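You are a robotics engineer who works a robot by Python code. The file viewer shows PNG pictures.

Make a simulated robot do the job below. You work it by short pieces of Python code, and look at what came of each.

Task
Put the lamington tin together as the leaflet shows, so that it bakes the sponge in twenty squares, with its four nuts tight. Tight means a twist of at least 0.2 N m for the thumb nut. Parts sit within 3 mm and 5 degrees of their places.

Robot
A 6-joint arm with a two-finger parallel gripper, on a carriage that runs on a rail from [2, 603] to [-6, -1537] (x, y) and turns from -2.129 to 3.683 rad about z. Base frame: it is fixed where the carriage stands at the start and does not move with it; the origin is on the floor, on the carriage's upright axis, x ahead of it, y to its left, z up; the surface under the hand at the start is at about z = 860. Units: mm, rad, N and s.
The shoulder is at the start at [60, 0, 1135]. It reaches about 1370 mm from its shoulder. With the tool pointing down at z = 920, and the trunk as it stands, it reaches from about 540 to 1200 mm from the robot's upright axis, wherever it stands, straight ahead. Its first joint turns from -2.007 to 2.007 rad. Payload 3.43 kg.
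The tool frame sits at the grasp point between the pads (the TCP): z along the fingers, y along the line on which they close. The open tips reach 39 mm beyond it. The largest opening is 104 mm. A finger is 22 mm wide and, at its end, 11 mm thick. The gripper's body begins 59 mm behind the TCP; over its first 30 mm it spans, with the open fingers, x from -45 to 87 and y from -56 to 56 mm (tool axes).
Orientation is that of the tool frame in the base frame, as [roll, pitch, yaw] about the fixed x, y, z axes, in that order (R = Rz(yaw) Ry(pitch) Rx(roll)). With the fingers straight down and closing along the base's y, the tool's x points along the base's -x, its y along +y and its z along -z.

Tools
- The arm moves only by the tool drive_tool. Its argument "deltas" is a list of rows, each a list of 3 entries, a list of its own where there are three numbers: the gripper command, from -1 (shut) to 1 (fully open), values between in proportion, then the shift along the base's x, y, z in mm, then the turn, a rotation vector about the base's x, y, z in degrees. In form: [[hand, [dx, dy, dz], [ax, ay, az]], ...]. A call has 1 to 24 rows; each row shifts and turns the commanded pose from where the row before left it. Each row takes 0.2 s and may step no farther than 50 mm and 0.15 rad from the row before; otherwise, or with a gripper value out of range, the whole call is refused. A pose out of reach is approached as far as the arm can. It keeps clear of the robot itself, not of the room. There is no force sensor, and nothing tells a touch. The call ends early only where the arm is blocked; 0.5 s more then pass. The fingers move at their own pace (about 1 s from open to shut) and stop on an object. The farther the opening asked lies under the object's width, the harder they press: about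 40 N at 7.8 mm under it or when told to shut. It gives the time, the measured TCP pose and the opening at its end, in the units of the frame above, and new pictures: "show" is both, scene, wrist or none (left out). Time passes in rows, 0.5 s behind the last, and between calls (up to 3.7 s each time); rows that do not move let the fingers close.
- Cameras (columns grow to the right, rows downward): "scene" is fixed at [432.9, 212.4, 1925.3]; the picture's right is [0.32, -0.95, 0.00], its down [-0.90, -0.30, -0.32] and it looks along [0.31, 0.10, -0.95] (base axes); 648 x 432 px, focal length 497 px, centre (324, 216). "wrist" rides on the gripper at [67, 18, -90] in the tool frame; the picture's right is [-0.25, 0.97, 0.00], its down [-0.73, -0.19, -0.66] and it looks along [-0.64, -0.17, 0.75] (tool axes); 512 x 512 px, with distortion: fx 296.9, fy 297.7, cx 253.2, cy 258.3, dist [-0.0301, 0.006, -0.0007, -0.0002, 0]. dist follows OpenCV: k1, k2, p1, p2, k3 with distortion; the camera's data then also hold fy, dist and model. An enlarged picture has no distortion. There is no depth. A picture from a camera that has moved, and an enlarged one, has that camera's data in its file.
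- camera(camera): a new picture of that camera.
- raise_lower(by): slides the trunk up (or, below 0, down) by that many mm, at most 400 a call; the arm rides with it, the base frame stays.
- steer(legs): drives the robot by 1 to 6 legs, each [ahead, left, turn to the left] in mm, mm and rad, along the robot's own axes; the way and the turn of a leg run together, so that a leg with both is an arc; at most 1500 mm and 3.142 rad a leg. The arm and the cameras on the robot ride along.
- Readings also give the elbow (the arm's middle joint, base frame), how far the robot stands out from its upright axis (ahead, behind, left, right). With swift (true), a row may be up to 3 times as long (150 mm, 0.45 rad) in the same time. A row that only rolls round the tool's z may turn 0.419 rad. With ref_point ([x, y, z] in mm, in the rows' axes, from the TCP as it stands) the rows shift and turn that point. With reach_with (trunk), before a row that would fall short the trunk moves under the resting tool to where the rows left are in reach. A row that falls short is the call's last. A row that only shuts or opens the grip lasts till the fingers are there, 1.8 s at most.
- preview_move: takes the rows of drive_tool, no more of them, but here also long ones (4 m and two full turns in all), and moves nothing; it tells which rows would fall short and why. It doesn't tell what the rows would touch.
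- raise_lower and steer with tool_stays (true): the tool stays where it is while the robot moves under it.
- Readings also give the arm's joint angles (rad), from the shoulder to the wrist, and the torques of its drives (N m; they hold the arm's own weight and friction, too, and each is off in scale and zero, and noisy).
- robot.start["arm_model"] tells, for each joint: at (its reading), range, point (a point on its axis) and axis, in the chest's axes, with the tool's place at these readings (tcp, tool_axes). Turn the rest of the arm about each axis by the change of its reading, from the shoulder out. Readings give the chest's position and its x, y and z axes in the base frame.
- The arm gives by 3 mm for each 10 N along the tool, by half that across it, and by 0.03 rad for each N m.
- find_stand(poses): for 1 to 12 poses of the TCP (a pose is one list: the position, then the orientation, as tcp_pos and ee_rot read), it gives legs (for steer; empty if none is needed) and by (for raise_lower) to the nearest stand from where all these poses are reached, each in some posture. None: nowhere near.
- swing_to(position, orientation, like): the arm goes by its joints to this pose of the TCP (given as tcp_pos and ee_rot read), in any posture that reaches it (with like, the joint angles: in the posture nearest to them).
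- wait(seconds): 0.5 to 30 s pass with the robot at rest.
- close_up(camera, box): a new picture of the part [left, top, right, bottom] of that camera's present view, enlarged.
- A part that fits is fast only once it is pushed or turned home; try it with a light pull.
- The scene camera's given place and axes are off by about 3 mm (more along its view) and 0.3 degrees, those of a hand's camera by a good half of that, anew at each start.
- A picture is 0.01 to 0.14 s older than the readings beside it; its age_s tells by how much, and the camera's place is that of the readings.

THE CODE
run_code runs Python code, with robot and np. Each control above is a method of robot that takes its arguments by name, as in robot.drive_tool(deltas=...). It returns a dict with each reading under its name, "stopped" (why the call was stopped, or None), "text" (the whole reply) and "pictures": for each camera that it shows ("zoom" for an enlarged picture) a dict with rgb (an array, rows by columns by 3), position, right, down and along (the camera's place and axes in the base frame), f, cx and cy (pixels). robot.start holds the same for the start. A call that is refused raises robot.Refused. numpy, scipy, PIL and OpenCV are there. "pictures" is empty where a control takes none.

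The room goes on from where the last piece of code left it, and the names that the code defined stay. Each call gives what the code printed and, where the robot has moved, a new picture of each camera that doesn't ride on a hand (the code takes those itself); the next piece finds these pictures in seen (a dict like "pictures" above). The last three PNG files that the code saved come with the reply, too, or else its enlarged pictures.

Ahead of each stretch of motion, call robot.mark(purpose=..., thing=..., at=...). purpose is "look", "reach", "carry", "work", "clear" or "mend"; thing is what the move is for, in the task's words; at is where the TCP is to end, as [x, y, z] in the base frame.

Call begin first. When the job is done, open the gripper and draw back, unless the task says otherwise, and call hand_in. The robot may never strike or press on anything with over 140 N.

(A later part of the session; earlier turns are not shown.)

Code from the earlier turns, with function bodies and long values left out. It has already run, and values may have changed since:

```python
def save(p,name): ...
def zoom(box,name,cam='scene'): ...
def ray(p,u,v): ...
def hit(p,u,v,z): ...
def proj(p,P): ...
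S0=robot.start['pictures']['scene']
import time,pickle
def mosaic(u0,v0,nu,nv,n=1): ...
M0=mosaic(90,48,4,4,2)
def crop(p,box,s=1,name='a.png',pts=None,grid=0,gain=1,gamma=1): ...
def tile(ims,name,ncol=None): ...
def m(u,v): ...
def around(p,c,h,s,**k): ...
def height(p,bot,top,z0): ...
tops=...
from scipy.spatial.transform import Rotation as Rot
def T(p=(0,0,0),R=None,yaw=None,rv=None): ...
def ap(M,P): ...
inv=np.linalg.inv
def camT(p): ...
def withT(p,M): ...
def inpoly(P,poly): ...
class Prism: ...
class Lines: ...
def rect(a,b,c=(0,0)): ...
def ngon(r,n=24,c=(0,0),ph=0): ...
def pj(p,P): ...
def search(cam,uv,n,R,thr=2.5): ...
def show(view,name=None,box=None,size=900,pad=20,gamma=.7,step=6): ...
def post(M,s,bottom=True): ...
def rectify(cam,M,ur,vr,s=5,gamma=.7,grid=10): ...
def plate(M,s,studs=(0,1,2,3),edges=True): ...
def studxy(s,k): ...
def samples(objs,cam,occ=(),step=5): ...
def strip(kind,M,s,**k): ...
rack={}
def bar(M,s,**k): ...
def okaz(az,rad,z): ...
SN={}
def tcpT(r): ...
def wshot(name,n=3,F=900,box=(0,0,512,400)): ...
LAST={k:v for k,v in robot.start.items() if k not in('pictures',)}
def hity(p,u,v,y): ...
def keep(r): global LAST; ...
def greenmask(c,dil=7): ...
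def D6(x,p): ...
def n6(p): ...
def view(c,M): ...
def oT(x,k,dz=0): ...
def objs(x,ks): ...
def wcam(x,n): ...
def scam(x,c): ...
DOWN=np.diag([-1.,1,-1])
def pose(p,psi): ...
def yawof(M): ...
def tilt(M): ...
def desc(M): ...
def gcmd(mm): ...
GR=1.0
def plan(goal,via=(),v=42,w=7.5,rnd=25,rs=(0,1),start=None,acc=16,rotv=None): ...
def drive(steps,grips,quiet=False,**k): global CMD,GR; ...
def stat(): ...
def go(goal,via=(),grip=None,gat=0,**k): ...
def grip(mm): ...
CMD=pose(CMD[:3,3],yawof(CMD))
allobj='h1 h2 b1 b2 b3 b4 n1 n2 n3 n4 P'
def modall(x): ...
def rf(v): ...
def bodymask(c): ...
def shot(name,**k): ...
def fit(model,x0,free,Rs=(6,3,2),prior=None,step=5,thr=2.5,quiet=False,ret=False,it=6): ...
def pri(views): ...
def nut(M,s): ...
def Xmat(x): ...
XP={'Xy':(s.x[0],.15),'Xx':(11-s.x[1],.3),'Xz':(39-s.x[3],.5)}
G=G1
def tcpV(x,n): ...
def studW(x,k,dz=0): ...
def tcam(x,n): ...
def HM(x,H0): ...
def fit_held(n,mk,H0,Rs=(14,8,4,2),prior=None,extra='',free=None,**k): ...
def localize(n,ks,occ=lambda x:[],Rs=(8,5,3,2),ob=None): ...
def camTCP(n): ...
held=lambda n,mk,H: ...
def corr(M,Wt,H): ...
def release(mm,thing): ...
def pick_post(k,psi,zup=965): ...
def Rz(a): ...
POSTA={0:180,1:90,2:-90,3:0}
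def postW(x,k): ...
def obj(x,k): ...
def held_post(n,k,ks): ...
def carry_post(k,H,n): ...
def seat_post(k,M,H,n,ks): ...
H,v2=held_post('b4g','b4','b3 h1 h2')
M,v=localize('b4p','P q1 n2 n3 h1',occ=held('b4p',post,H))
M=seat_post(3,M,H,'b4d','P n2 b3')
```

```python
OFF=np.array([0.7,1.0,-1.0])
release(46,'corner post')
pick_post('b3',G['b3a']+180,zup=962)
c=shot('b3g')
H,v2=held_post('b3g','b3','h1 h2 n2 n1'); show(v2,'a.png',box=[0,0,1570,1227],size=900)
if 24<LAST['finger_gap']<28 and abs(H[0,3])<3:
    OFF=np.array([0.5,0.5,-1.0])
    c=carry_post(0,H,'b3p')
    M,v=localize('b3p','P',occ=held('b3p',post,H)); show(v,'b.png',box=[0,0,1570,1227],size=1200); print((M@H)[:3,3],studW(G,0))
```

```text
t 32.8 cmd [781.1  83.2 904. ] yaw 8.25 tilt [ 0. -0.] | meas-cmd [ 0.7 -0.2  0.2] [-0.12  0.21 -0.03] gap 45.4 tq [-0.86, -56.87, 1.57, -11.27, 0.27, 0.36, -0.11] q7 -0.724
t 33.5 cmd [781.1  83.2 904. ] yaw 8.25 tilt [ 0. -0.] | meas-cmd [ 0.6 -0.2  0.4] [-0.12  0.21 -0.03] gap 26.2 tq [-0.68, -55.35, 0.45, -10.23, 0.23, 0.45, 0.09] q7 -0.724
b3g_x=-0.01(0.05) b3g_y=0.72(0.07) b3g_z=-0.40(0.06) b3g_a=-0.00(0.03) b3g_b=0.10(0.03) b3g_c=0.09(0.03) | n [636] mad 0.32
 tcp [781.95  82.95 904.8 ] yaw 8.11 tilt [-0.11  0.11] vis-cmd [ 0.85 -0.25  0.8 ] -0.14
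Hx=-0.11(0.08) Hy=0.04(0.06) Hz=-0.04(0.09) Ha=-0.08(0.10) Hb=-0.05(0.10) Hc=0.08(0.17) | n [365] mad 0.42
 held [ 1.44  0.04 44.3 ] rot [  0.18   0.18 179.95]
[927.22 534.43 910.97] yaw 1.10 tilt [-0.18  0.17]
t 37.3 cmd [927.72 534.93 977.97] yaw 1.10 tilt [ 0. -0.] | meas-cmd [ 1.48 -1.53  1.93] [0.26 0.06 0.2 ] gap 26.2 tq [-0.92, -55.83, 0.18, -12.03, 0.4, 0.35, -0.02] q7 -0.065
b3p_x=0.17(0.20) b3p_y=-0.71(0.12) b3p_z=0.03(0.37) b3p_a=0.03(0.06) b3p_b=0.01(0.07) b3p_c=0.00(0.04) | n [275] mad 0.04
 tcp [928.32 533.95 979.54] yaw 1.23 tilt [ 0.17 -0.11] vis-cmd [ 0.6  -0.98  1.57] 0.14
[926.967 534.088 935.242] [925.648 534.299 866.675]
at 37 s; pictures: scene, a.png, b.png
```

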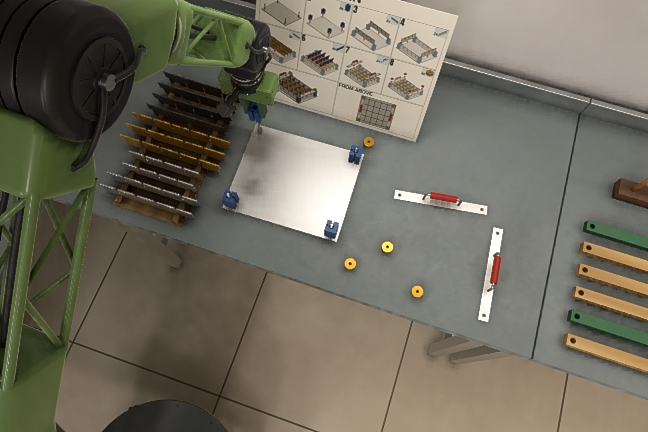

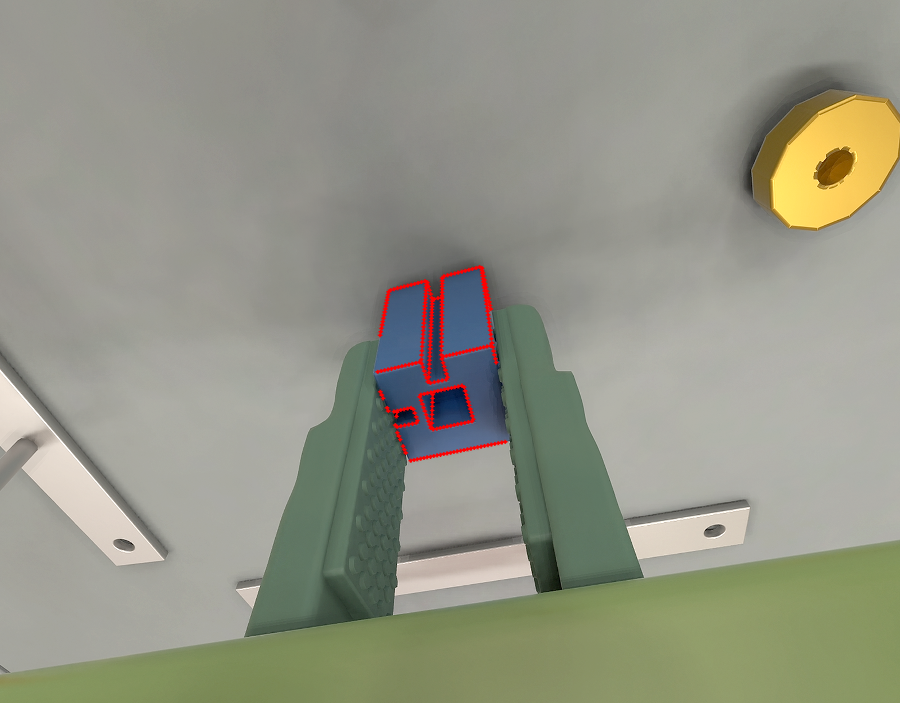

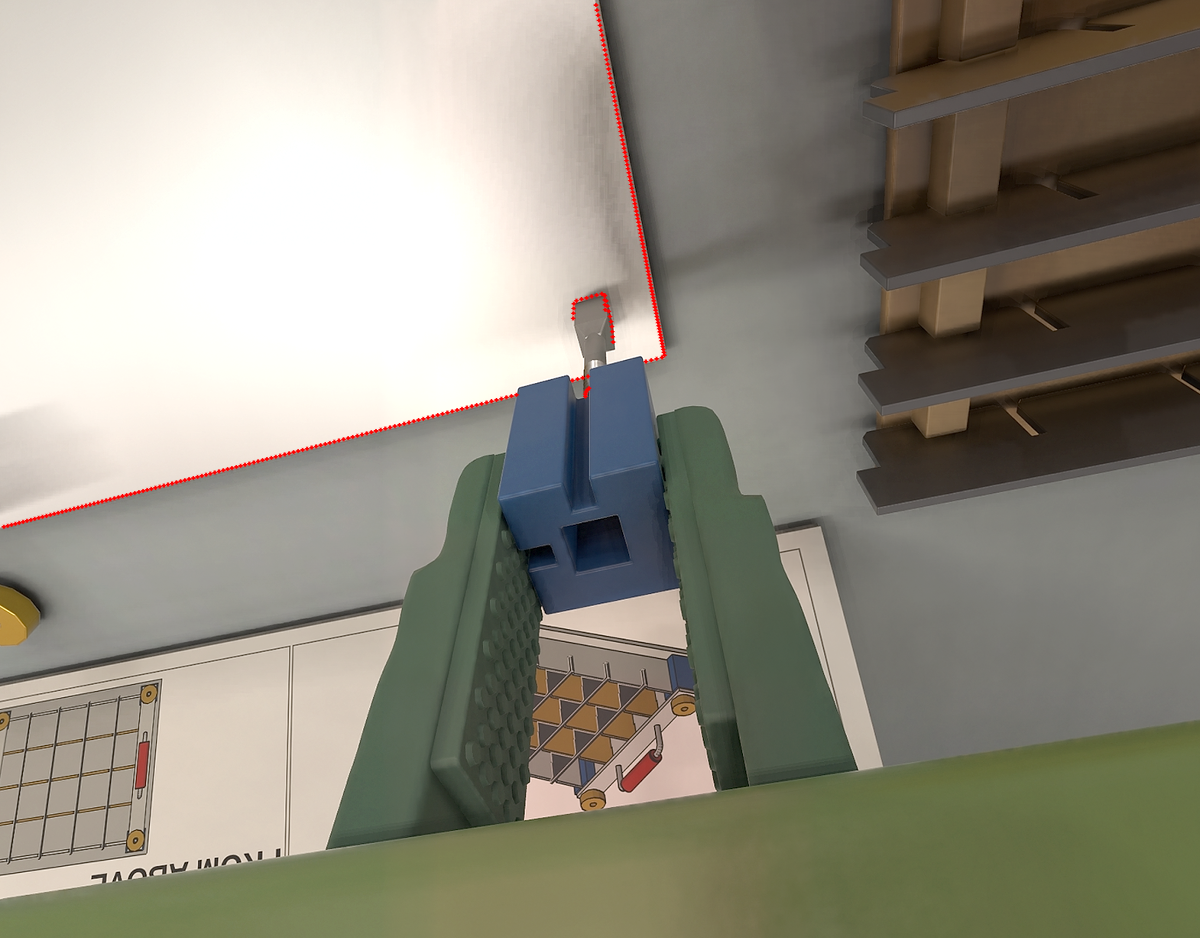

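```python
M=seat_post(0,M,H,'b3d','P')
```

```text
corr [ -1.32   0.21 -69.47] -0.14
t 38.8 cmd [926.4  535.14 908.5 ] yaw 0.96 tilt [ 0. -0.] | meas-cmd [ 2.3  -0.04  3.6 ] [ 0.21 -0.05 -0.18] gap 26.2 tq [-2.26, -53.18, -0.04, -8.43, 0.14, -0.02, -0.18] q7 -0.056
b3d_x=0.25(0.22) b3d_y=-0.27(0.05) b3d_z=0.22(0.32) b3d_a=-0.03(0.06) b3d_b=0.01(0.06) b3d_c=0.04(0.04) | n [208] mad 0.11
 tcp [927.14 533.46 911.44] yaw 0.76 tilt [ 0.16 -0.08] vis-cmd [ 0.74 -1.68  2.94] -0.2
[925.773 533.597 867.146] [925.648 534.299 866.675]
at 39 s; pictures: scene, a.png
```

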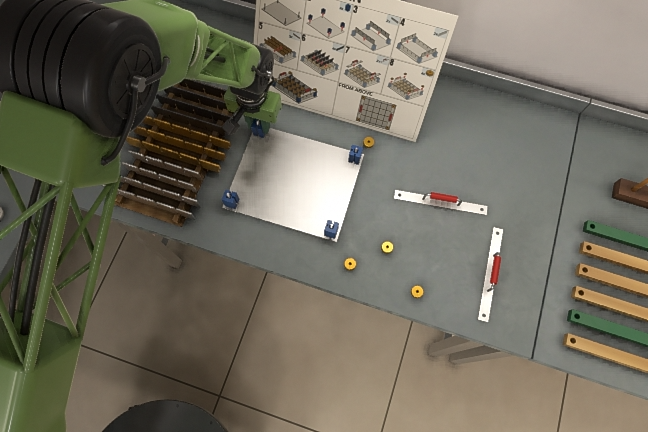

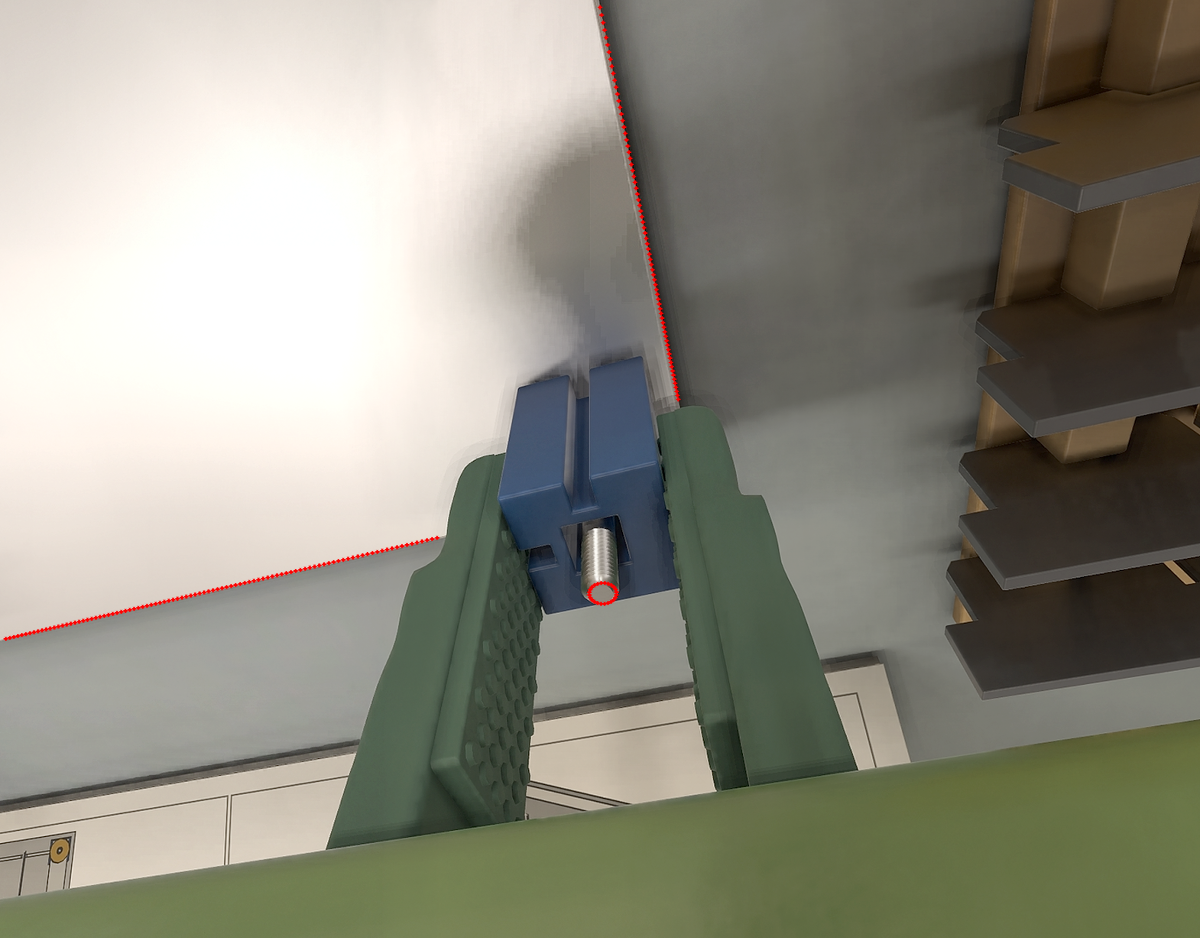

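```python
HP={}
G['rz']=47.5
# bring the rack strips into the refined frame
for k in tops:
    P=np.array([rack[k]['x'],rack[k]['y'],906]); uv=proj(M0,P)[0]; Q=hit(scam(G,M0),*uv,G['zt']+G['rz']); G[k+'x'],G[k+'y']=Q[:2]
sc=.994
G.update(pit=47.22*sc,th=2.95,H=41.05*sc,w=4.35,d=20.5,LL=219.35*sc,LS=172.1*sc,LG=245.7*sc,LK=198.45*sc)
RK=' '.join(tops)
mod=lambda x:[(scam(x,M0),objs(x,RK),[])]+[(wcam(x,n),objs(x,RK),[]) for n in ('b2p','b2d','b3p','b3d')]
G=fit(mod,G,[k+q for k in tops for q in 'xya']+'rz pit th H w d LL LS LG LK tab tv ch cv eb ev'.split(),Rs=(10,6,4,3,2))
show(mod(G)[1],'a.png',size=900);show(mod(G)[3],'b.png',size=900);
```

```text
L1x=674.59(0.05) L1y=701.64(0.16) L1a=89.85(0.04) L2x=705.62(0.03) L2y=701.54(0.09) L2a=89.92(0.02) S1x=736.56(0.04) S1y=701.24(0.10) S1a=89.92(0.04) S2x=767.50(0.05) S2y=701.10(0.09) S2a=89.91(0.04) G1x=798.47(0.04) G1y=701.14(0.06) G1a=89.87(0.03) G2x=829.41(0.05) G2y=701.04(0.07) G2a=89.86(0.03) G3x=860.34(0.05) G3y=700.87(0.08) G3a=89.85(0.03) K1x=891.38(0.05) K1y=701.05(0.09) K1a=89.93(0.03) K2x=922.31(0.05) K2y=700.85(0.09) K2a=89.93(0.04) K3x=953.20(0.06) K3y=700.54(0.08) K3a=89.91(0.04) K4x=984.11(0.05) K4y=700.41(0.08) K4a=89.89(0.04) rz=47.01(0.04) pit=47.03(0.03) th=2.89(0.02) H=41.06(0.05) w=4.21(0.06) d=21.08(0.09) LL=218.20(0.18) LS=171.02(0.18) LG=244.59(0.14) LK=198.08(0.14) tab=7.27(0.05) tv=20.02(0.08) ch=1.85(0.08) cv=2.87(0.14) eb=1.98(0.39) ev=2.45(0.35) | n [3867, 2124, 890, 1039, 695] mad 0.29
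at 39 s; pictures: a.png, b.png
```

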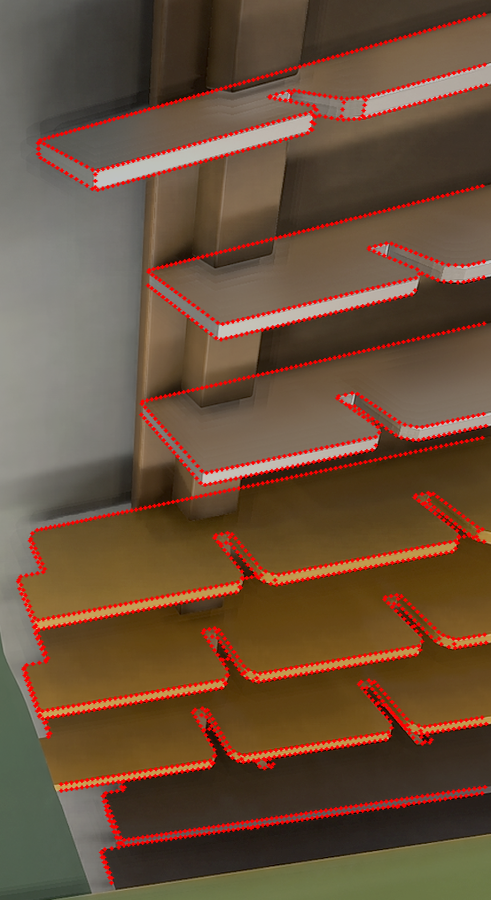

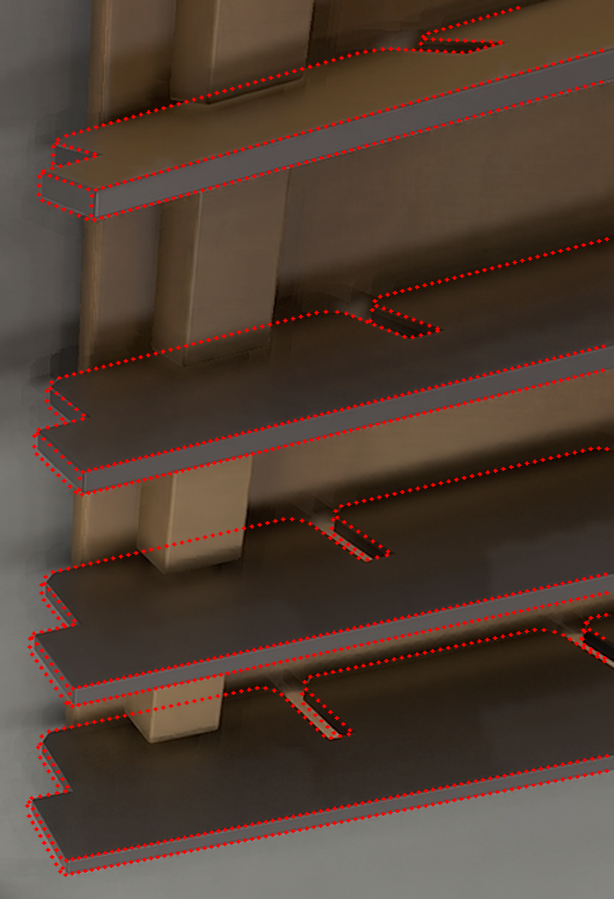

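```python
def szoom(P,n=2,half=54):
    u,v=proj(S0,P)[0]; l=int(np.clip(u-half,0,648-2*half)); t=int(np.clip(v-half*2/3,0,432-half*4/3)); acc=0
    for i in range(n):
        z=zoom([l,t,l+2*half,t+int(half*4/3)],None); acc=acc+z['rgb'].astype(np.float32)
    z['rgb']=(acc/n).round().astype(np.uint8); return z
SQ={k:szoom(studW(G,k,30)) for k in (1,2,3)}
def tips(x,ks): 
    M=oT(x,'P',x['pt']); return [Prism([ngon(x.get('rt',2),24,studxy(x,k))],x['rh']-1,x['rh'],M,bottom=False) for k in ks]
def hpost(x,n): 
    return [post(tcpV(x,n)@T([0,0,44.5],DOWN),dict(x,pw=29,ph=43,hw=.1,sw=.1,sd=.1))]
VIEWS={'start':'h1 h2 b3','s1':'h1 h2 b2 b3 b4 n1 n2 n3 n4 P','b1h':'b1 b3 n2 n3 P','b1g':'n2 n3 P','b1p':'b2 h1 P','b1d':'b2 P h1',
 'b2g':'n1 h1 P q1','b2p':'P q1 '+RK,'b2d':'P '+RK,'b4g':'b3 h1 h2','b4p':'P q1 n2 n3 h1 b3','b4d':'P n2 n3 h1','b3g':'h1 h2 n2','b3p':'P n1 '+RK,'b3d':'P '+RK}
def modall(x):
    O={k:obj(x,k) for k in (allobj+' '+RK+' q1 q2 q3').split()}; f=lambda ks:sum([O[k] for k in ks.split()],[])
    o=[(scam(x,M0),f(allobj+' '+RK),[])]+[(scam(x,SQ[k]),f(f'q{k}')+tips(x,[k]),[]) for k in SQ]
    for n,ks in VIEWS.items():
        o.append((wcam(x,n),f(ks)+(tips(x,[{'b1d':1,'b2d':2,'b4d':3,'b3d':0}[n]]) if n[-1]=='d' else []),hpost(x,n) if n[-1] in 'gpd' else []))
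    return o
def pri(views):
    p={}
    for n in views:
        for k in 'xyz': p[n+'_'+k]=(0,.6)
        for k in 'abc': p[n+'_'+k]=(0,.07)
    for k in 'xyz': p['X'+k]=(0,1.7); p['S'+k]=(0,3)
    for k in 'abc': p['X'+k]=(0,.17); p['S'+k]=(0,.3)
    p['zt']=(860,3); p.update(XP)
    return p
free=n6('X')+n6('S')+sum([n6(n+'_') for n in VIEWS],[])+[k+q for k in (allobj+' '+RK+' q1 q2 q3').split() for q in 'xya']+'zt pw ph hw sw sd pt sx sy px py qw rh rt nr nh nt hr bt bl bw bs br rz pit th H w d LL LS LG LK tab tv'.split()
t0=time.time(); G2=fit(modall,G,free,Rs=(4,3,2),prior=pri(VIEWS),step=7); print(time.time()-t0)
vs=modall(G2); tile([show(vs[i],size=450,step=3) for i in (1,2,3)],'a.png',3)
for n in VIEWS:
    M=tcpV(G2,n); C=SN[n]['cmd']; print(n,(M[:3,3]-C[:3,3]).round(2),round(yawof(M)-yawof(C),2),tilt(M).round(2))
```

```text
Xx=0.48(0.29) Xy=-2.17(0.15) Xz=-0.59(0.49) Xa=-0.14(0.03) Xb=-0.22(0.03) Xc=0.12(0.05) Sx=1.12(0.84) Sy=-1.39(0.81) Sz=-1.32(0.86) Sa=-0.10(0.04) Sb=0.01(0.04) Sc=0.03(0.04) start_x=-0.43(0.37) start_y=-0.85(0.36) start_z=0.15(0.32) start_a=0.04(0.05) start_b=-0.05(0.06) start_c=0.01(0.04) s1_x=-0.17(0.25) s1_y=-0.54(0.24) s1_z=-0.09(0.25) s1_a=0.04(0.04) s1_b=-0.00(0.05) s1_c=0.00(0.03) b1h_x=-0.41(0.25) b1h_y=-0.05(0.23) b1h_z=0.14(0.27) b1h_a=-0.08(0.04) b1h_b=0.02(0.06) b1h_c=0.03(0.03) b1g_x=-0.51(0.32) b1g_y=0.11(0.28) b1g_z=-0.54(0.29) b1g_a=-0.09(0.05) b1g_b=-0.02(0.06) b1g_c=0.06(0.05) b1p_x=0.62(0.23) b1p_y=0.61(0.22) b1p_z=0.42(0.26) b1p_a=-0.03(0.06) b1p_b=0.01(0.06) b1p_c=-0.01(0.03) b1d_x=-0.04(0.23) b1d_y=0.83(0.20) b1d_z=0.18(0.23) b1d_a=-0.02(0.05) b1d_b=0.03(0.06) b1d_c=0.03(0.04) b2g_x=0.23(0.23) b2g_y=-0.38(0.25) b2g_z=0.36(0.24) b2g_a=0.00(0.06) b2g_b=0.01(0.06) b2g_c=-0.03(0.05) b2p_x=0.14(0.24) b2p_y=1.21(0.24) b2p_z=-0.31(0.20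) b2p_a=-0.01(0.03) b2p_b=0.01(0.04) b2p_c=-0.02(0.03) b2d_x=0.12(0.24) b2d_y=0.02(0.24) b2d_z=0.36(0.19) b2d_a=-0.03(0.03) b2d_b=-0.02(0.04) b2d_c=0.01(0.03) b4g_x=-0.02(0.27) b4g_y=0.67(0.27) b4g_z=0.11(0.19) b4g_a=0.04(0.04) b4g_b=-0.02(0.04) b4g_c=0.01(0.04) b4p_x=0.65(0.18) b4p_y=-0.46(0.19) b4p_z=-0.66(0.21) b4p_a=0.09(0.03) b4p_b=0.07(0.04) b4p_c=-0.04(0.02) b4d_x=0.15(0.17) b4d_y=0.26(0.18) b4d_z=0.11(0.20) b4d_a=0.00(0.05) b4d_b=-0.05(0.05) b4d_c=-0.06(0.03) b3g_x=-0.12(0.25) b3g_y=-0.19(0.26) b3g_z=-0.13(0.19) b3g_a=-0.02(0.04) b3g_b=0.05(0.04) b3g_c=0.04(0.04) b3p_x=-0.14(0.26) b3p_y=-0.81(0.26) b3p_z=-0.15(0.21) b3p_a=0.09(0.04) b3p_b=-0.08(0.05) b3p_c=0.00(0.03) b3d_x=-0.17(0.26) b3d_y=-0.38(0.25) b3d_z=0.01(0.22) b3d_a=-0.05(0.05) b3d_b=0.01(0.05) b3d_c=-0.01(0.04) h1x=891.11(0.41) h1y=82.20(0.32) h1a=97.73(0.05) h2x=766.27(0.45) h2y=-61.77(0.37) h2a=3.33(0.05) b1x=639.73(0.35) b1y=344.10(0.25) b1a=87.85(0.28) b2x=976.03(0.41) b2y=216.36(0.31) b2a=-106.47(0.22) b3x=780.87(0.38) b3y=81.50(0.29) b3a=-171.86(0.13) b4x=743.90(0.42) b4y=15.82(0.34) b4a=-13.38(0.52) n1x=982.01(0.41) n1y=280.72(0.31) n1a=4.35(1.05) n2x=748.68(0.36) n2y=168.05(0.26) n2a=3.28(0.78) n3x=686.84(0.34) n3y=234.11(0.24) n3a=7.76(0.74) n4x=674.72(0.40) n4y=80.45(0.32) n4a=12.62(4.10) Px=835.01(0.36) Py=414.87(0.25) Pa=1.13(0.04) L1x=675.28(0.44) L1y=701.88(0.40) L1a=89.83(0.07) L2x=706.27(0.44) L2y=701.80(0.38) L2a=89.83(0.05) S1x=737.27(0.44) S1y=701.65(0.38) S1a=89.83(0.06) S2x=768.28(0.44) S2y=701.54(0.38) S2a=89.81(0.07) G1x=799.29(0.44) G1y=701.46(0.37) G1a=89.82(0.05) G2x=830.29(0.45) G2y=701.39(0.38) G2a=89.82(0.06) G3x=861.28(0.45) G3y=701.29(0.39) G3a=89.81(0.06) K1x=892.31(0.46) K1y=701.30(0.40) K1a=89.77(0.06) K2x=923.22(0.47) K2y=701.03(0.41) K2a=89.82(0.06) K3x=954.21(0.48) K3y=700.80(0.42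) K3a=89.84(0.06) K4x=985.18(0.49) K4y=700.67(0.43) K4a=89.85(0.07) q1x=0.31(0.09) q1y=0.28(0.10) q1a=0.20(0.27) q2x=-0.02(0.15) q2y=0.01(0.15) q2a=0.12(0.68) q3x=0.49(0.18) q3y=0.35(0.14) q3a=0.01(0.67) zt=860.24(0.55) pw=25.77(0.04) ph=41.58(0.09) hw=9.87(0.08) sw=4.27(0.06) sd=5.50(0.08) pt=6.02(0.16) sx=187.71(0.17) sy=235.09(0.19) px=223.21(0.17) py=269.81(0.21) qw=8.91(0.11) rh=54.81(0.10) rt=2.00(0.02) nr=12.69(0.02) nh=12.66(0.15) nt=9.13(0.08) hr=3.59(0.03) bt=3.40(0.14) bl=211.30(0.22) bw=21.54(0.04) bs=187.93(0.19) br=4.02(0.04) rz=46.90(0.21) pit=47.01(0.06) th=2.88(0.02) H=41.16(0.08) w=4.25(0.05) d=21.13(0.11) LL=218.57(0.30) LS=171.46(0.27) LG=244.91(0.26) LK=198.06(0.25) tab=7.28(0.06) tv=19.98(0.09) | n [4324, 130, 130, 115, 532, 1007, 688, 243, 450, 378, 290, 1885, 839, 717, 788, 506, 525, 1078, 741] mad 0.19
31.665849447250366
start [ 0.23 -0.65 -0.05] -0.01 [-0.04 -0.05]
s1 [ 0.33 -0.77 -0.09] -0.06 [-0.11 -0.06]
b1h [-0.78 -0.23  0.55] 0.07 [-0.15 -0.15]
b1g [-1.19  0.4   0.48] -0.21 [-0.08 -0.2 ]
b1p [-0.22 -1.51  0.66] -0.29 [ 0.05 -0.02]
b1d [-0.54 -1.2   1.51] -0.13 [-0.07 -0.11]
b2g [-0.39 -0.85  1.03] -0.04 [ 0.06 -0.02]
b2p [0.83 0.06 0.6 ] -0.11 [-0.18  0.07]
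b2d [ 0.83 -0.57  1.33] -0.17 [-0.01 -0.16]
b4g [-0.37 -1.68  1.06] -0.19 [ 0.13 -0.16]
b4p [-0.3  -1.55  0.45] 0.15 [-0.06 -0.03]
b4d [ 0.01 -1.37  1.8 ] 0.15 [-0.15  0.16]
b3g [ 1.09 -1.13  0.53] -0.08 [-0.09  0.07]
b3p [ 0.91 -1.08  1.76] 0.14 [ 0.12 -0.2 ]
b3d [ 1.17 -1.79  3.16] -0.15 [ 0.18 -0.08]
at 39 s; pictures: a.png
```

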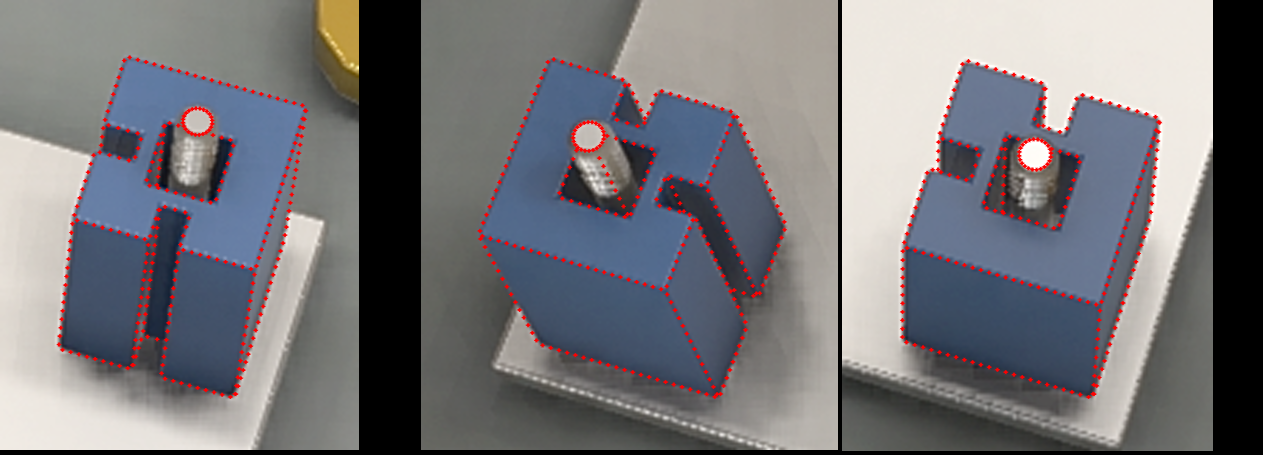

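```python
G=G2
M=tcpV(G,'b3d'); H2,v2,_=fit_held('b3d',post,H,prior={'Ha':.2,'Hb':.2,'Hc':.3,'Hz':.3}); print(ap(inv(oT(G,'P',G['pt'])),(M@H2)[:3,3])[:2]-studxy(G,0))
robot.mark(purpose='carry',thing='corner post',at=list(CMD[:3,3]+[0.1,1,1]))
drive([(np.array([0.1,1.0,1.0]),np.zeros(3))],GR)
c=shot('b3e'); M,v=localize('b3e','P '+RK,occ=lambda x:hpost(x,'b3e')); print(ap(inv(oT(G,'P',G['pt'])),(M@H2)[:3,3])[:2]-studxy(G,0))
```

```text
Hx=-0.21(0.11) Hy=-0.04(0.07) Hz=0.12(0.16) Ha=0.06(0.10) Hb=0.03(0.11) Hc=0.06(0.18) | n [348] mad 0.38
 held [ 1.22  0.   44.42] rot [   0.12    0.15 -179.99]
[-0.122 -0.768]
t 39.2 cmd [926.5  536.14 909.5 ] yaw 0.96 tilt [ 0. -0.] | meas-cmd [ 2.2  -0.94  2.6 ] [ 0.21 -0.05 -0.18] gap 26.2 tq [-3.45, -54.53, 1.77, -8.41, 0.67, 0.75, -0.15] q7 -0.054
b3e_x=-0.29(0.04) b3e_y=-0.43(0.04) b3e_z=0.09(0.07) b3e_a=-0.06(0.04) b3e_b=0.06(0.04) b3e_c=0.01(0.02) | n [882] mad 0.35
 tcp [927.67 533.42 911.58] yaw 0.80 tilt [ 0.13 -0.01] vis-cmd [ 1.17 -2.72  2.08] -0.16
[-0.073 -0.737]
at 39 s; pictures: scene, 543_zoom.png, 544_zoom.png, 545_zoom.png
```

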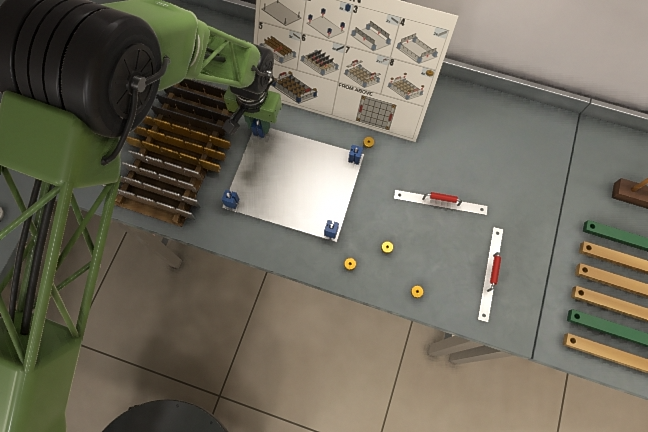

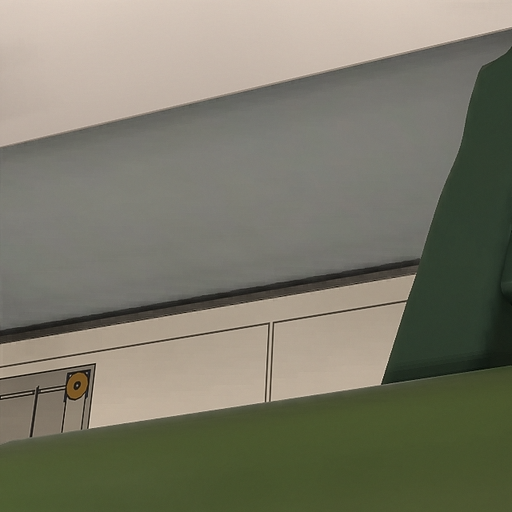

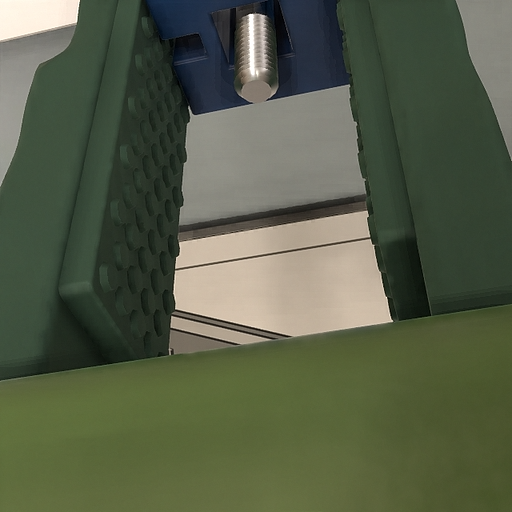

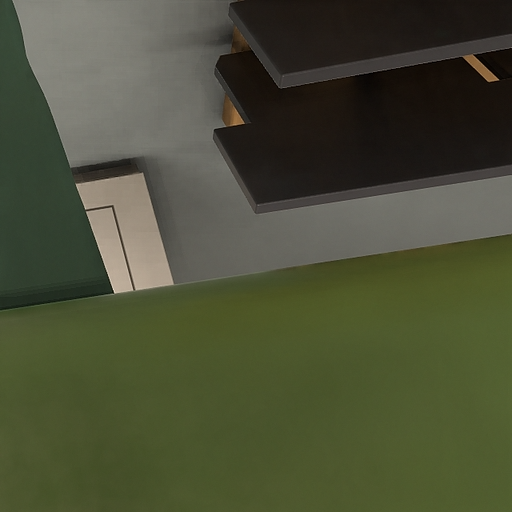

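```python
drive([(np.array([0,0,1.6]),np.zeros(3))],GR)
c=shot('b3f'); M,v=localize('b3f','P '+RK,occ=lambda x:hpost(x,'b3f')); print(ap(inv(oT(G,'P',G['pt'])),(M@H2)[:3,3])-[*studxy(G,0),0]); show(v,'a.png',size=700);
```

```text
t 39.6 cmd [926.5  536.14 911.1 ] yaw 0.96 tilt [ 0. -0.] | meas-cmd [ 1.   -0.84  0.8 ] [ 0.09 -0.17 -0.18] gap 26.2 tq [-3.53, -55.53, 0.08, -10.53, 0.74, 0.66, -0.15] q7 -0.052
b3f_x=-0.32(0.04) b3f_y=0.22(0.03) b3f_z=0.42(0.07) b3f_a=-0.02(0.04) b3f_b=0.04(0.04) b3f_c=0.00(0.02) | n [908] mad 0.31
 tcp [927.65 533.98 911.57] yaw 0.85 tilt [ 0.12 -0.07] vis-cmd [ 1.15 -2.16  0.47] -0.11
[-0.04  -0.189  0.897]
at 40 s; pictures: scene, a.png
```

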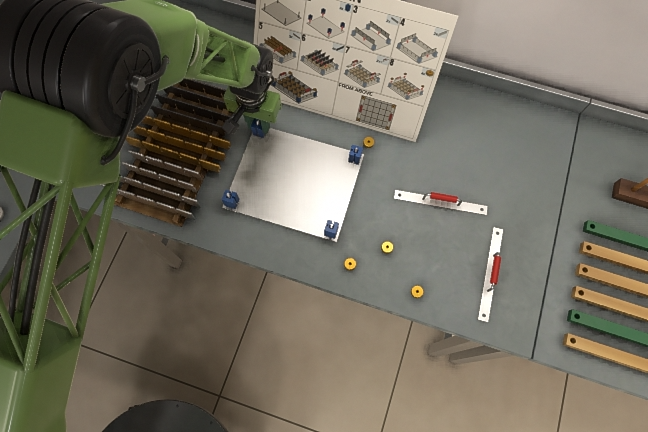

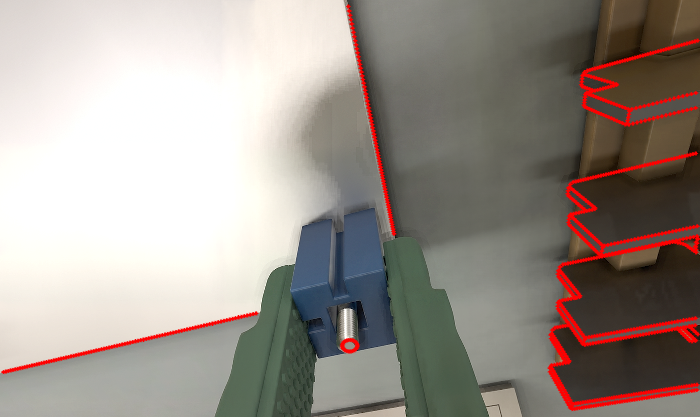

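```python
release(42,'corner post')
AX=np.array([1.0,586.7,0]); TURN=0.272
tgt=np.array([G['L1x'],G['L1y'],960.]); pre=AX+Rz(-np.degrees(TURN))@(tgt-AX); pre[2]=975; print(pre)
robot.mark(purpose='reach',thing='long wall',at=[G['L1x'],G['L1y'],906])
go(pose(pre,G['L1a']-np.degrees(TURN)),via=[CMD[:3,3]+[0,0,62]],grip=18,gat=4,rs=(.15,1),rnd=18)
h0=LAST['chest axes'][0]
r=robot.steer(legs=[[0,0,TURN]]); keep(r); print(r['text'])
```

```text
[681.432 516.494 975.   ]
t 43.3 cmd [681.43 516.49 975.  ] yaw 74.24 tilt [ 0. -0.] | meas-cmd [ 0.57 -0.49  2.6 ] [ 0.35 -0.25 -0.01] gap 17.7 tq [-1.22, -42.65, 0.41, -5.93, 0.32, 0.37, 0.01] q7 -1.398
t: 44.7
tcp_pos: [675.7, 701.2, 976.5]
ee_rot: [-3.141, 0.003, -1.576]
finger_gap: 17.7
joint angles: [-0.281, 0.705, 0.0, 2.222, 0.009, 0.215, -1.381]
joint torques: [-1.6, -43.99, 0.47, -5.41, 0.04, 0.16, -0.01]
elbow: [535.8, 671.2, 1627.3]
trunk travel left (down, up): [-750.0, 240.0]
robot x, y, heading: [5.1, 585.4, -0.091]
stands out: [725.0, 279.0, 403.0, 2356.0]
chest position: [1.0, 586.7, 1134.9]
chest axes: [[0.996, -0.0889, 0.0], [0.0889, 0.996, 0.0001], [0.0, -0.0001, 1.0]]
at 45 s; pictures: scene
```

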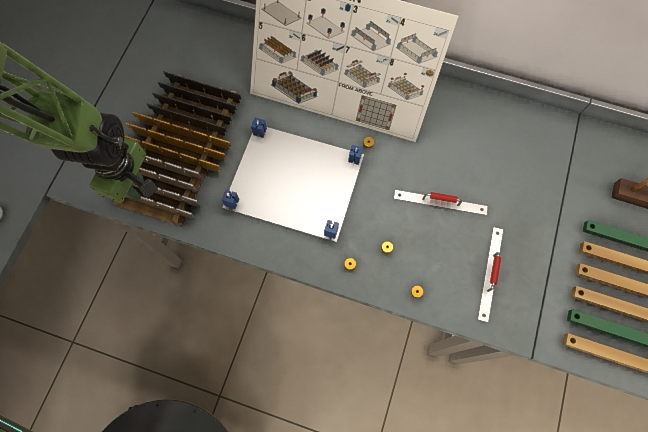

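```python
def after_turn(h0):
    global CMD
    h1=LAST['chest axes'][0]; da=np.degrees(np.arctan2(h1[1],h1[0])-np.arctan2(h0[1],h0[0]))
    CMD=T(AX)@T(yaw=da)@T(-AX)@CMD; print(da,desc(CMD))
after_turn(h0)
c=shot('L1h'); M,v=localize('L1h',RK); show(v,'a.png',box=[0,0,1570,1227],size=1200,step=9)
def meas_posts(ks=(0,1,2,3),extra=lambda x:[],free=None):
    global SQ
    SQ={k:szoom(studW(G,k,30),3) for k in ks}
    mod=lambda x:[(scam(x,SQ[k]),obj(x,f'q{k}')+tips(x,[k])+plate(oT(x,'P',x['pt']),x,studs=()),extra(x)) for k in ks]
    y=fit(mod,G,free or ['Px','Py','Pa']+[f'q{k}{q}' for k in ks for q in 'xya'],Rs=(4,3,2),step=2.5)
    tile([show(v,size=400,step=3,box=[220,120,430,330]) for v in mod(y)],'b.png',4); return y
y=meas_posts(); print(G['Px'],G['Py'],G['Pa'])
```

```text
15.545368345740656 [675.36 701.42 975.  ] yaw 89.79 tilt [ 0. -0.]
L1h_x=0.75(0.05) L1h_y=1.66(0.03) L1h_z=0.30(0.06) L1h_a=0.04(0.02) L1h_b=-0.08(0.02) L1h_c=0.04(0.01) | n [3488] mad 0.18
 tcp [676.28 699.95 976.53] yaw 89.65 tilt [ 0.27 -0.09] vis-cmd [ 0.92 -1.47  1.53] -0.14
Px=834.94(0.04) Py=414.88(0.04) Pa=1.15(0.02) q0x=0.47(0.10) q0y=0.36(0.09) q0a=-0.06(0.37) q1x=0.36(0.11) q1y=0.23(0.09) q1a=0.01(0.36) q2x=0.12(0.10) q2y=0.04(0.09) q2a=0.04(0.41) q3x=0.49(0.12) q3y=0.37(0.09) q3a=-0.01(0.39) | n [583, 551, 550, 544] mad 0.15
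835.0107592863276 414.8679785007602 1.1325786778016695
at 45 s; pictures: a.png, b.png
```

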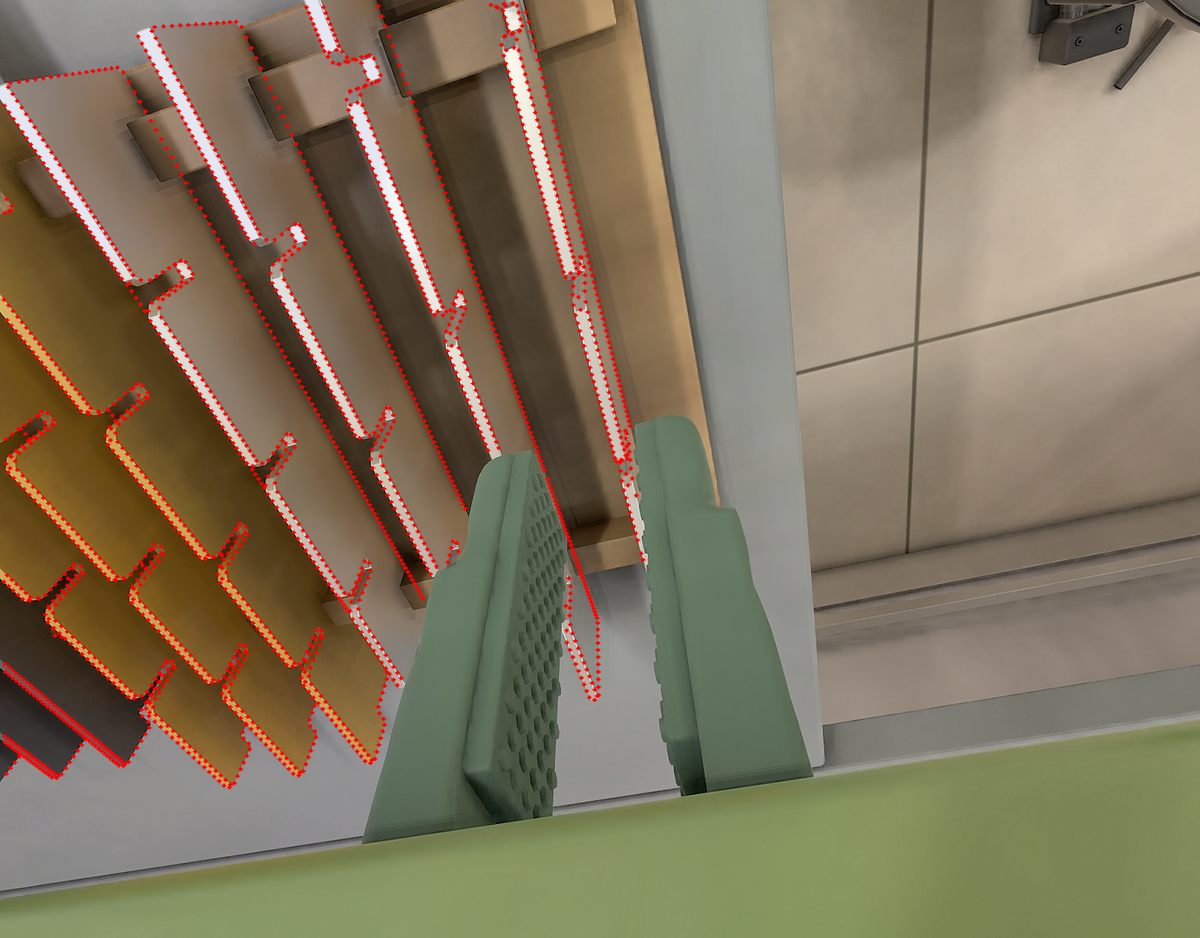

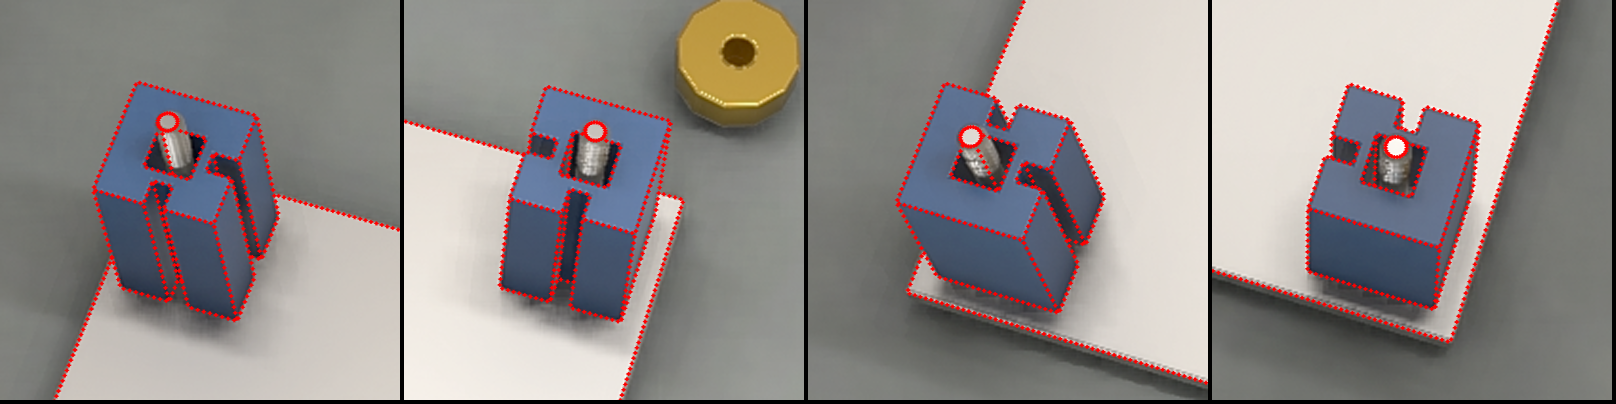

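```python
G['qz']=0.9
def postW(x,k): return oT(x,'P',x['pt'])@T([*(studxy(x,k)+[x[f'q{k}x'],x[f'q{k}y']]),x['qz']],yaw=POSTA[k]+x[f'q{k}a'])
mod=lambda x:[(scam(x,SQ[k]),obj(x,f'q{k}'),[]) for k in SQ]
G=fit(mod,G,[f'q{k}{q}' for k in SQ for q in 'xya'],Rs=(3,2),step=2.5)
VIEWS['L1h']=RK
ZS=905.7
def to_vis(M,p,psi):
    """command that should bring the tool (seen at M) to p, psi"""
    return T(CMD[:3,3]+np.array(p)-M[:3,3],Rz(psi-yawof(M))@CMD[:3,:3])
g=to_vis(M,[G['L1x'],G['L1y'],ZS],G['L1a'])
go(g,via=[[g[0,3],g[1,3],CMD[2,3]-15]],v=26,acc=12,rs=(0,.4),rnd=6)
grip(0)
c=shot('L1g'); crop(c,[0,0,1570,1227],.8,'a.png');
```

```text
q0x=-0.08(0.08) q0y=0.13(0.07) q0a=-0.03(0.37) q1x=-0.11(0.09) q1y=0.21(0.07) q1a=0.05(0.36) q2x=-0.27(0.08) q2y=-0.25(0.07) q2a=0.06(0.41) q3x=0.21(0.10) q3y=0.27(0.07) q3a=0.03(0.38) | n [379, 332, 311, 282] mad 0.20
t 45.9 cmd [674.36 703.35 904.17] yaw 89.96 tilt [ 0. -0.] | meas-cmd [ 1.04 -0.65  1.33] [ 0.17  0.03 -0.26] gap 17.7 tq [-1.1, -45.27, -0.06, -4.67, 0.29, 0.46, 0.13] q7 -1.395
t 46.7 cmd [674.36 703.35 904.17] yaw 89.96 tilt [ 0. -0.] | meas-cmd [ 1.04 -0.75  1.53] [ 0.17 -0.03 -0.26] gap 2.8 tq [-1.19, -45.35, 0.86, -2.98, 0.39, 0.39, -0.35] q7 -1.395
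at 47 s; pictures: scene, a.png
```

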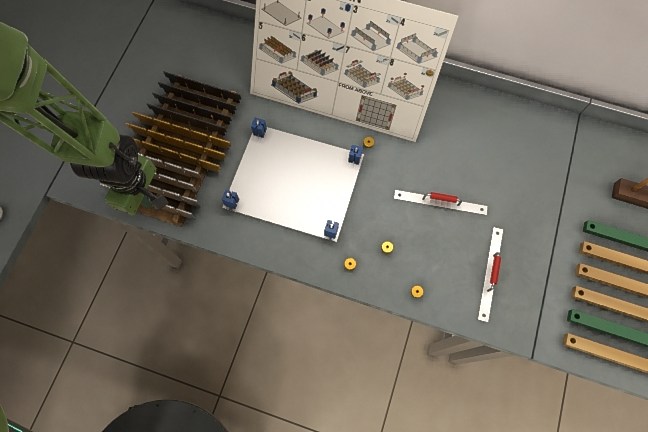

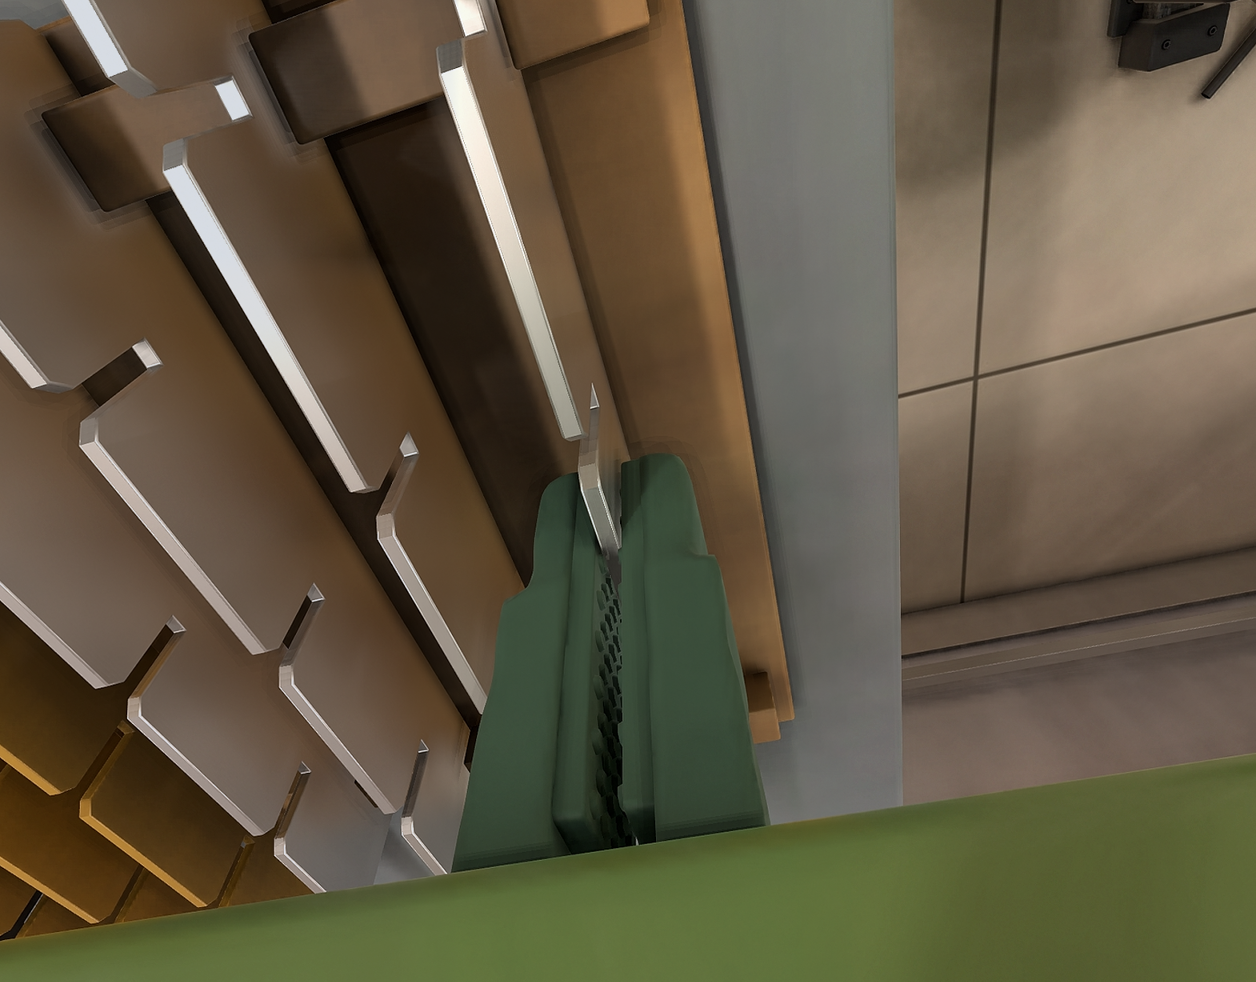

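```python
LEFT=list(tops)
def held_strip(n,k):
    LEFT.remove(k) if k in LEFT else None
    M,v=localize(n,' '.join(LEFT),occ=lambda x:obj(x,k))
    H0=inv(M)@oT(G,k,G['rz']); print(' from map',H0[:3,3].round(2),Rot.from_matrix(H0[:3,:3]@DOWN).as_euler('xyz',degrees=True).round(2))
    H,v2,_=fit_held(n,lambda M,x:strip(k[0],M,x),H0,Rs=(8,5,3,2),prior={'Ha':.3,'Hb':.1,'Hc':.3,'Hz':.2}); return H,v2
H,v2=held_strip('L1g','L1'); show(v2,'a.png',size=800)
def wallW(x,i,j):
    A,B=postW(x,i)[:3,3],postW(x,j)[:3,3]; d=A-B
    return T((A+B)/2+[0,0,x['H']],yaw=np.degrees(np.arctan2(d[1],d[0])))
WT=wallW(G,2,3); tgt=WT@inv(H); print(desc(tgt))
```

```text
L1g_x=-1.10(0.07) L1g_y=-0.46(0.06) L1g_z=0.01(0.11) L1g_a=-0.09(0.04) L1g_b=-0.11(0.04) L1g_c=-0.04(0.03) | n [866] mad 0.31
 tcp [678.05 703.63 905.24] yaw 89.71 tilt [ 0.26 -0.11] vis-cmd [3.69 0.28 1.07] -0.25
 from map [ 1.76  2.76 -1.91] [-0.11  0.26 -0.11]
Hx=0.28(0.05) Hy=0.02(0.07) Hz=-0.00(0.19) Ha=0.16(0.17) Hb=-0.00(0.10) Hc=0.01(0.07) | n [206] mad 0.17
 held [ 2.04  2.78 -1.91] rot [ 0.05  0.26 -0.1 ]
[743.88 415.12 906.41] yaw 91.15 tilt [0.26 0.05]
at 47 s; pictures: a.png
```

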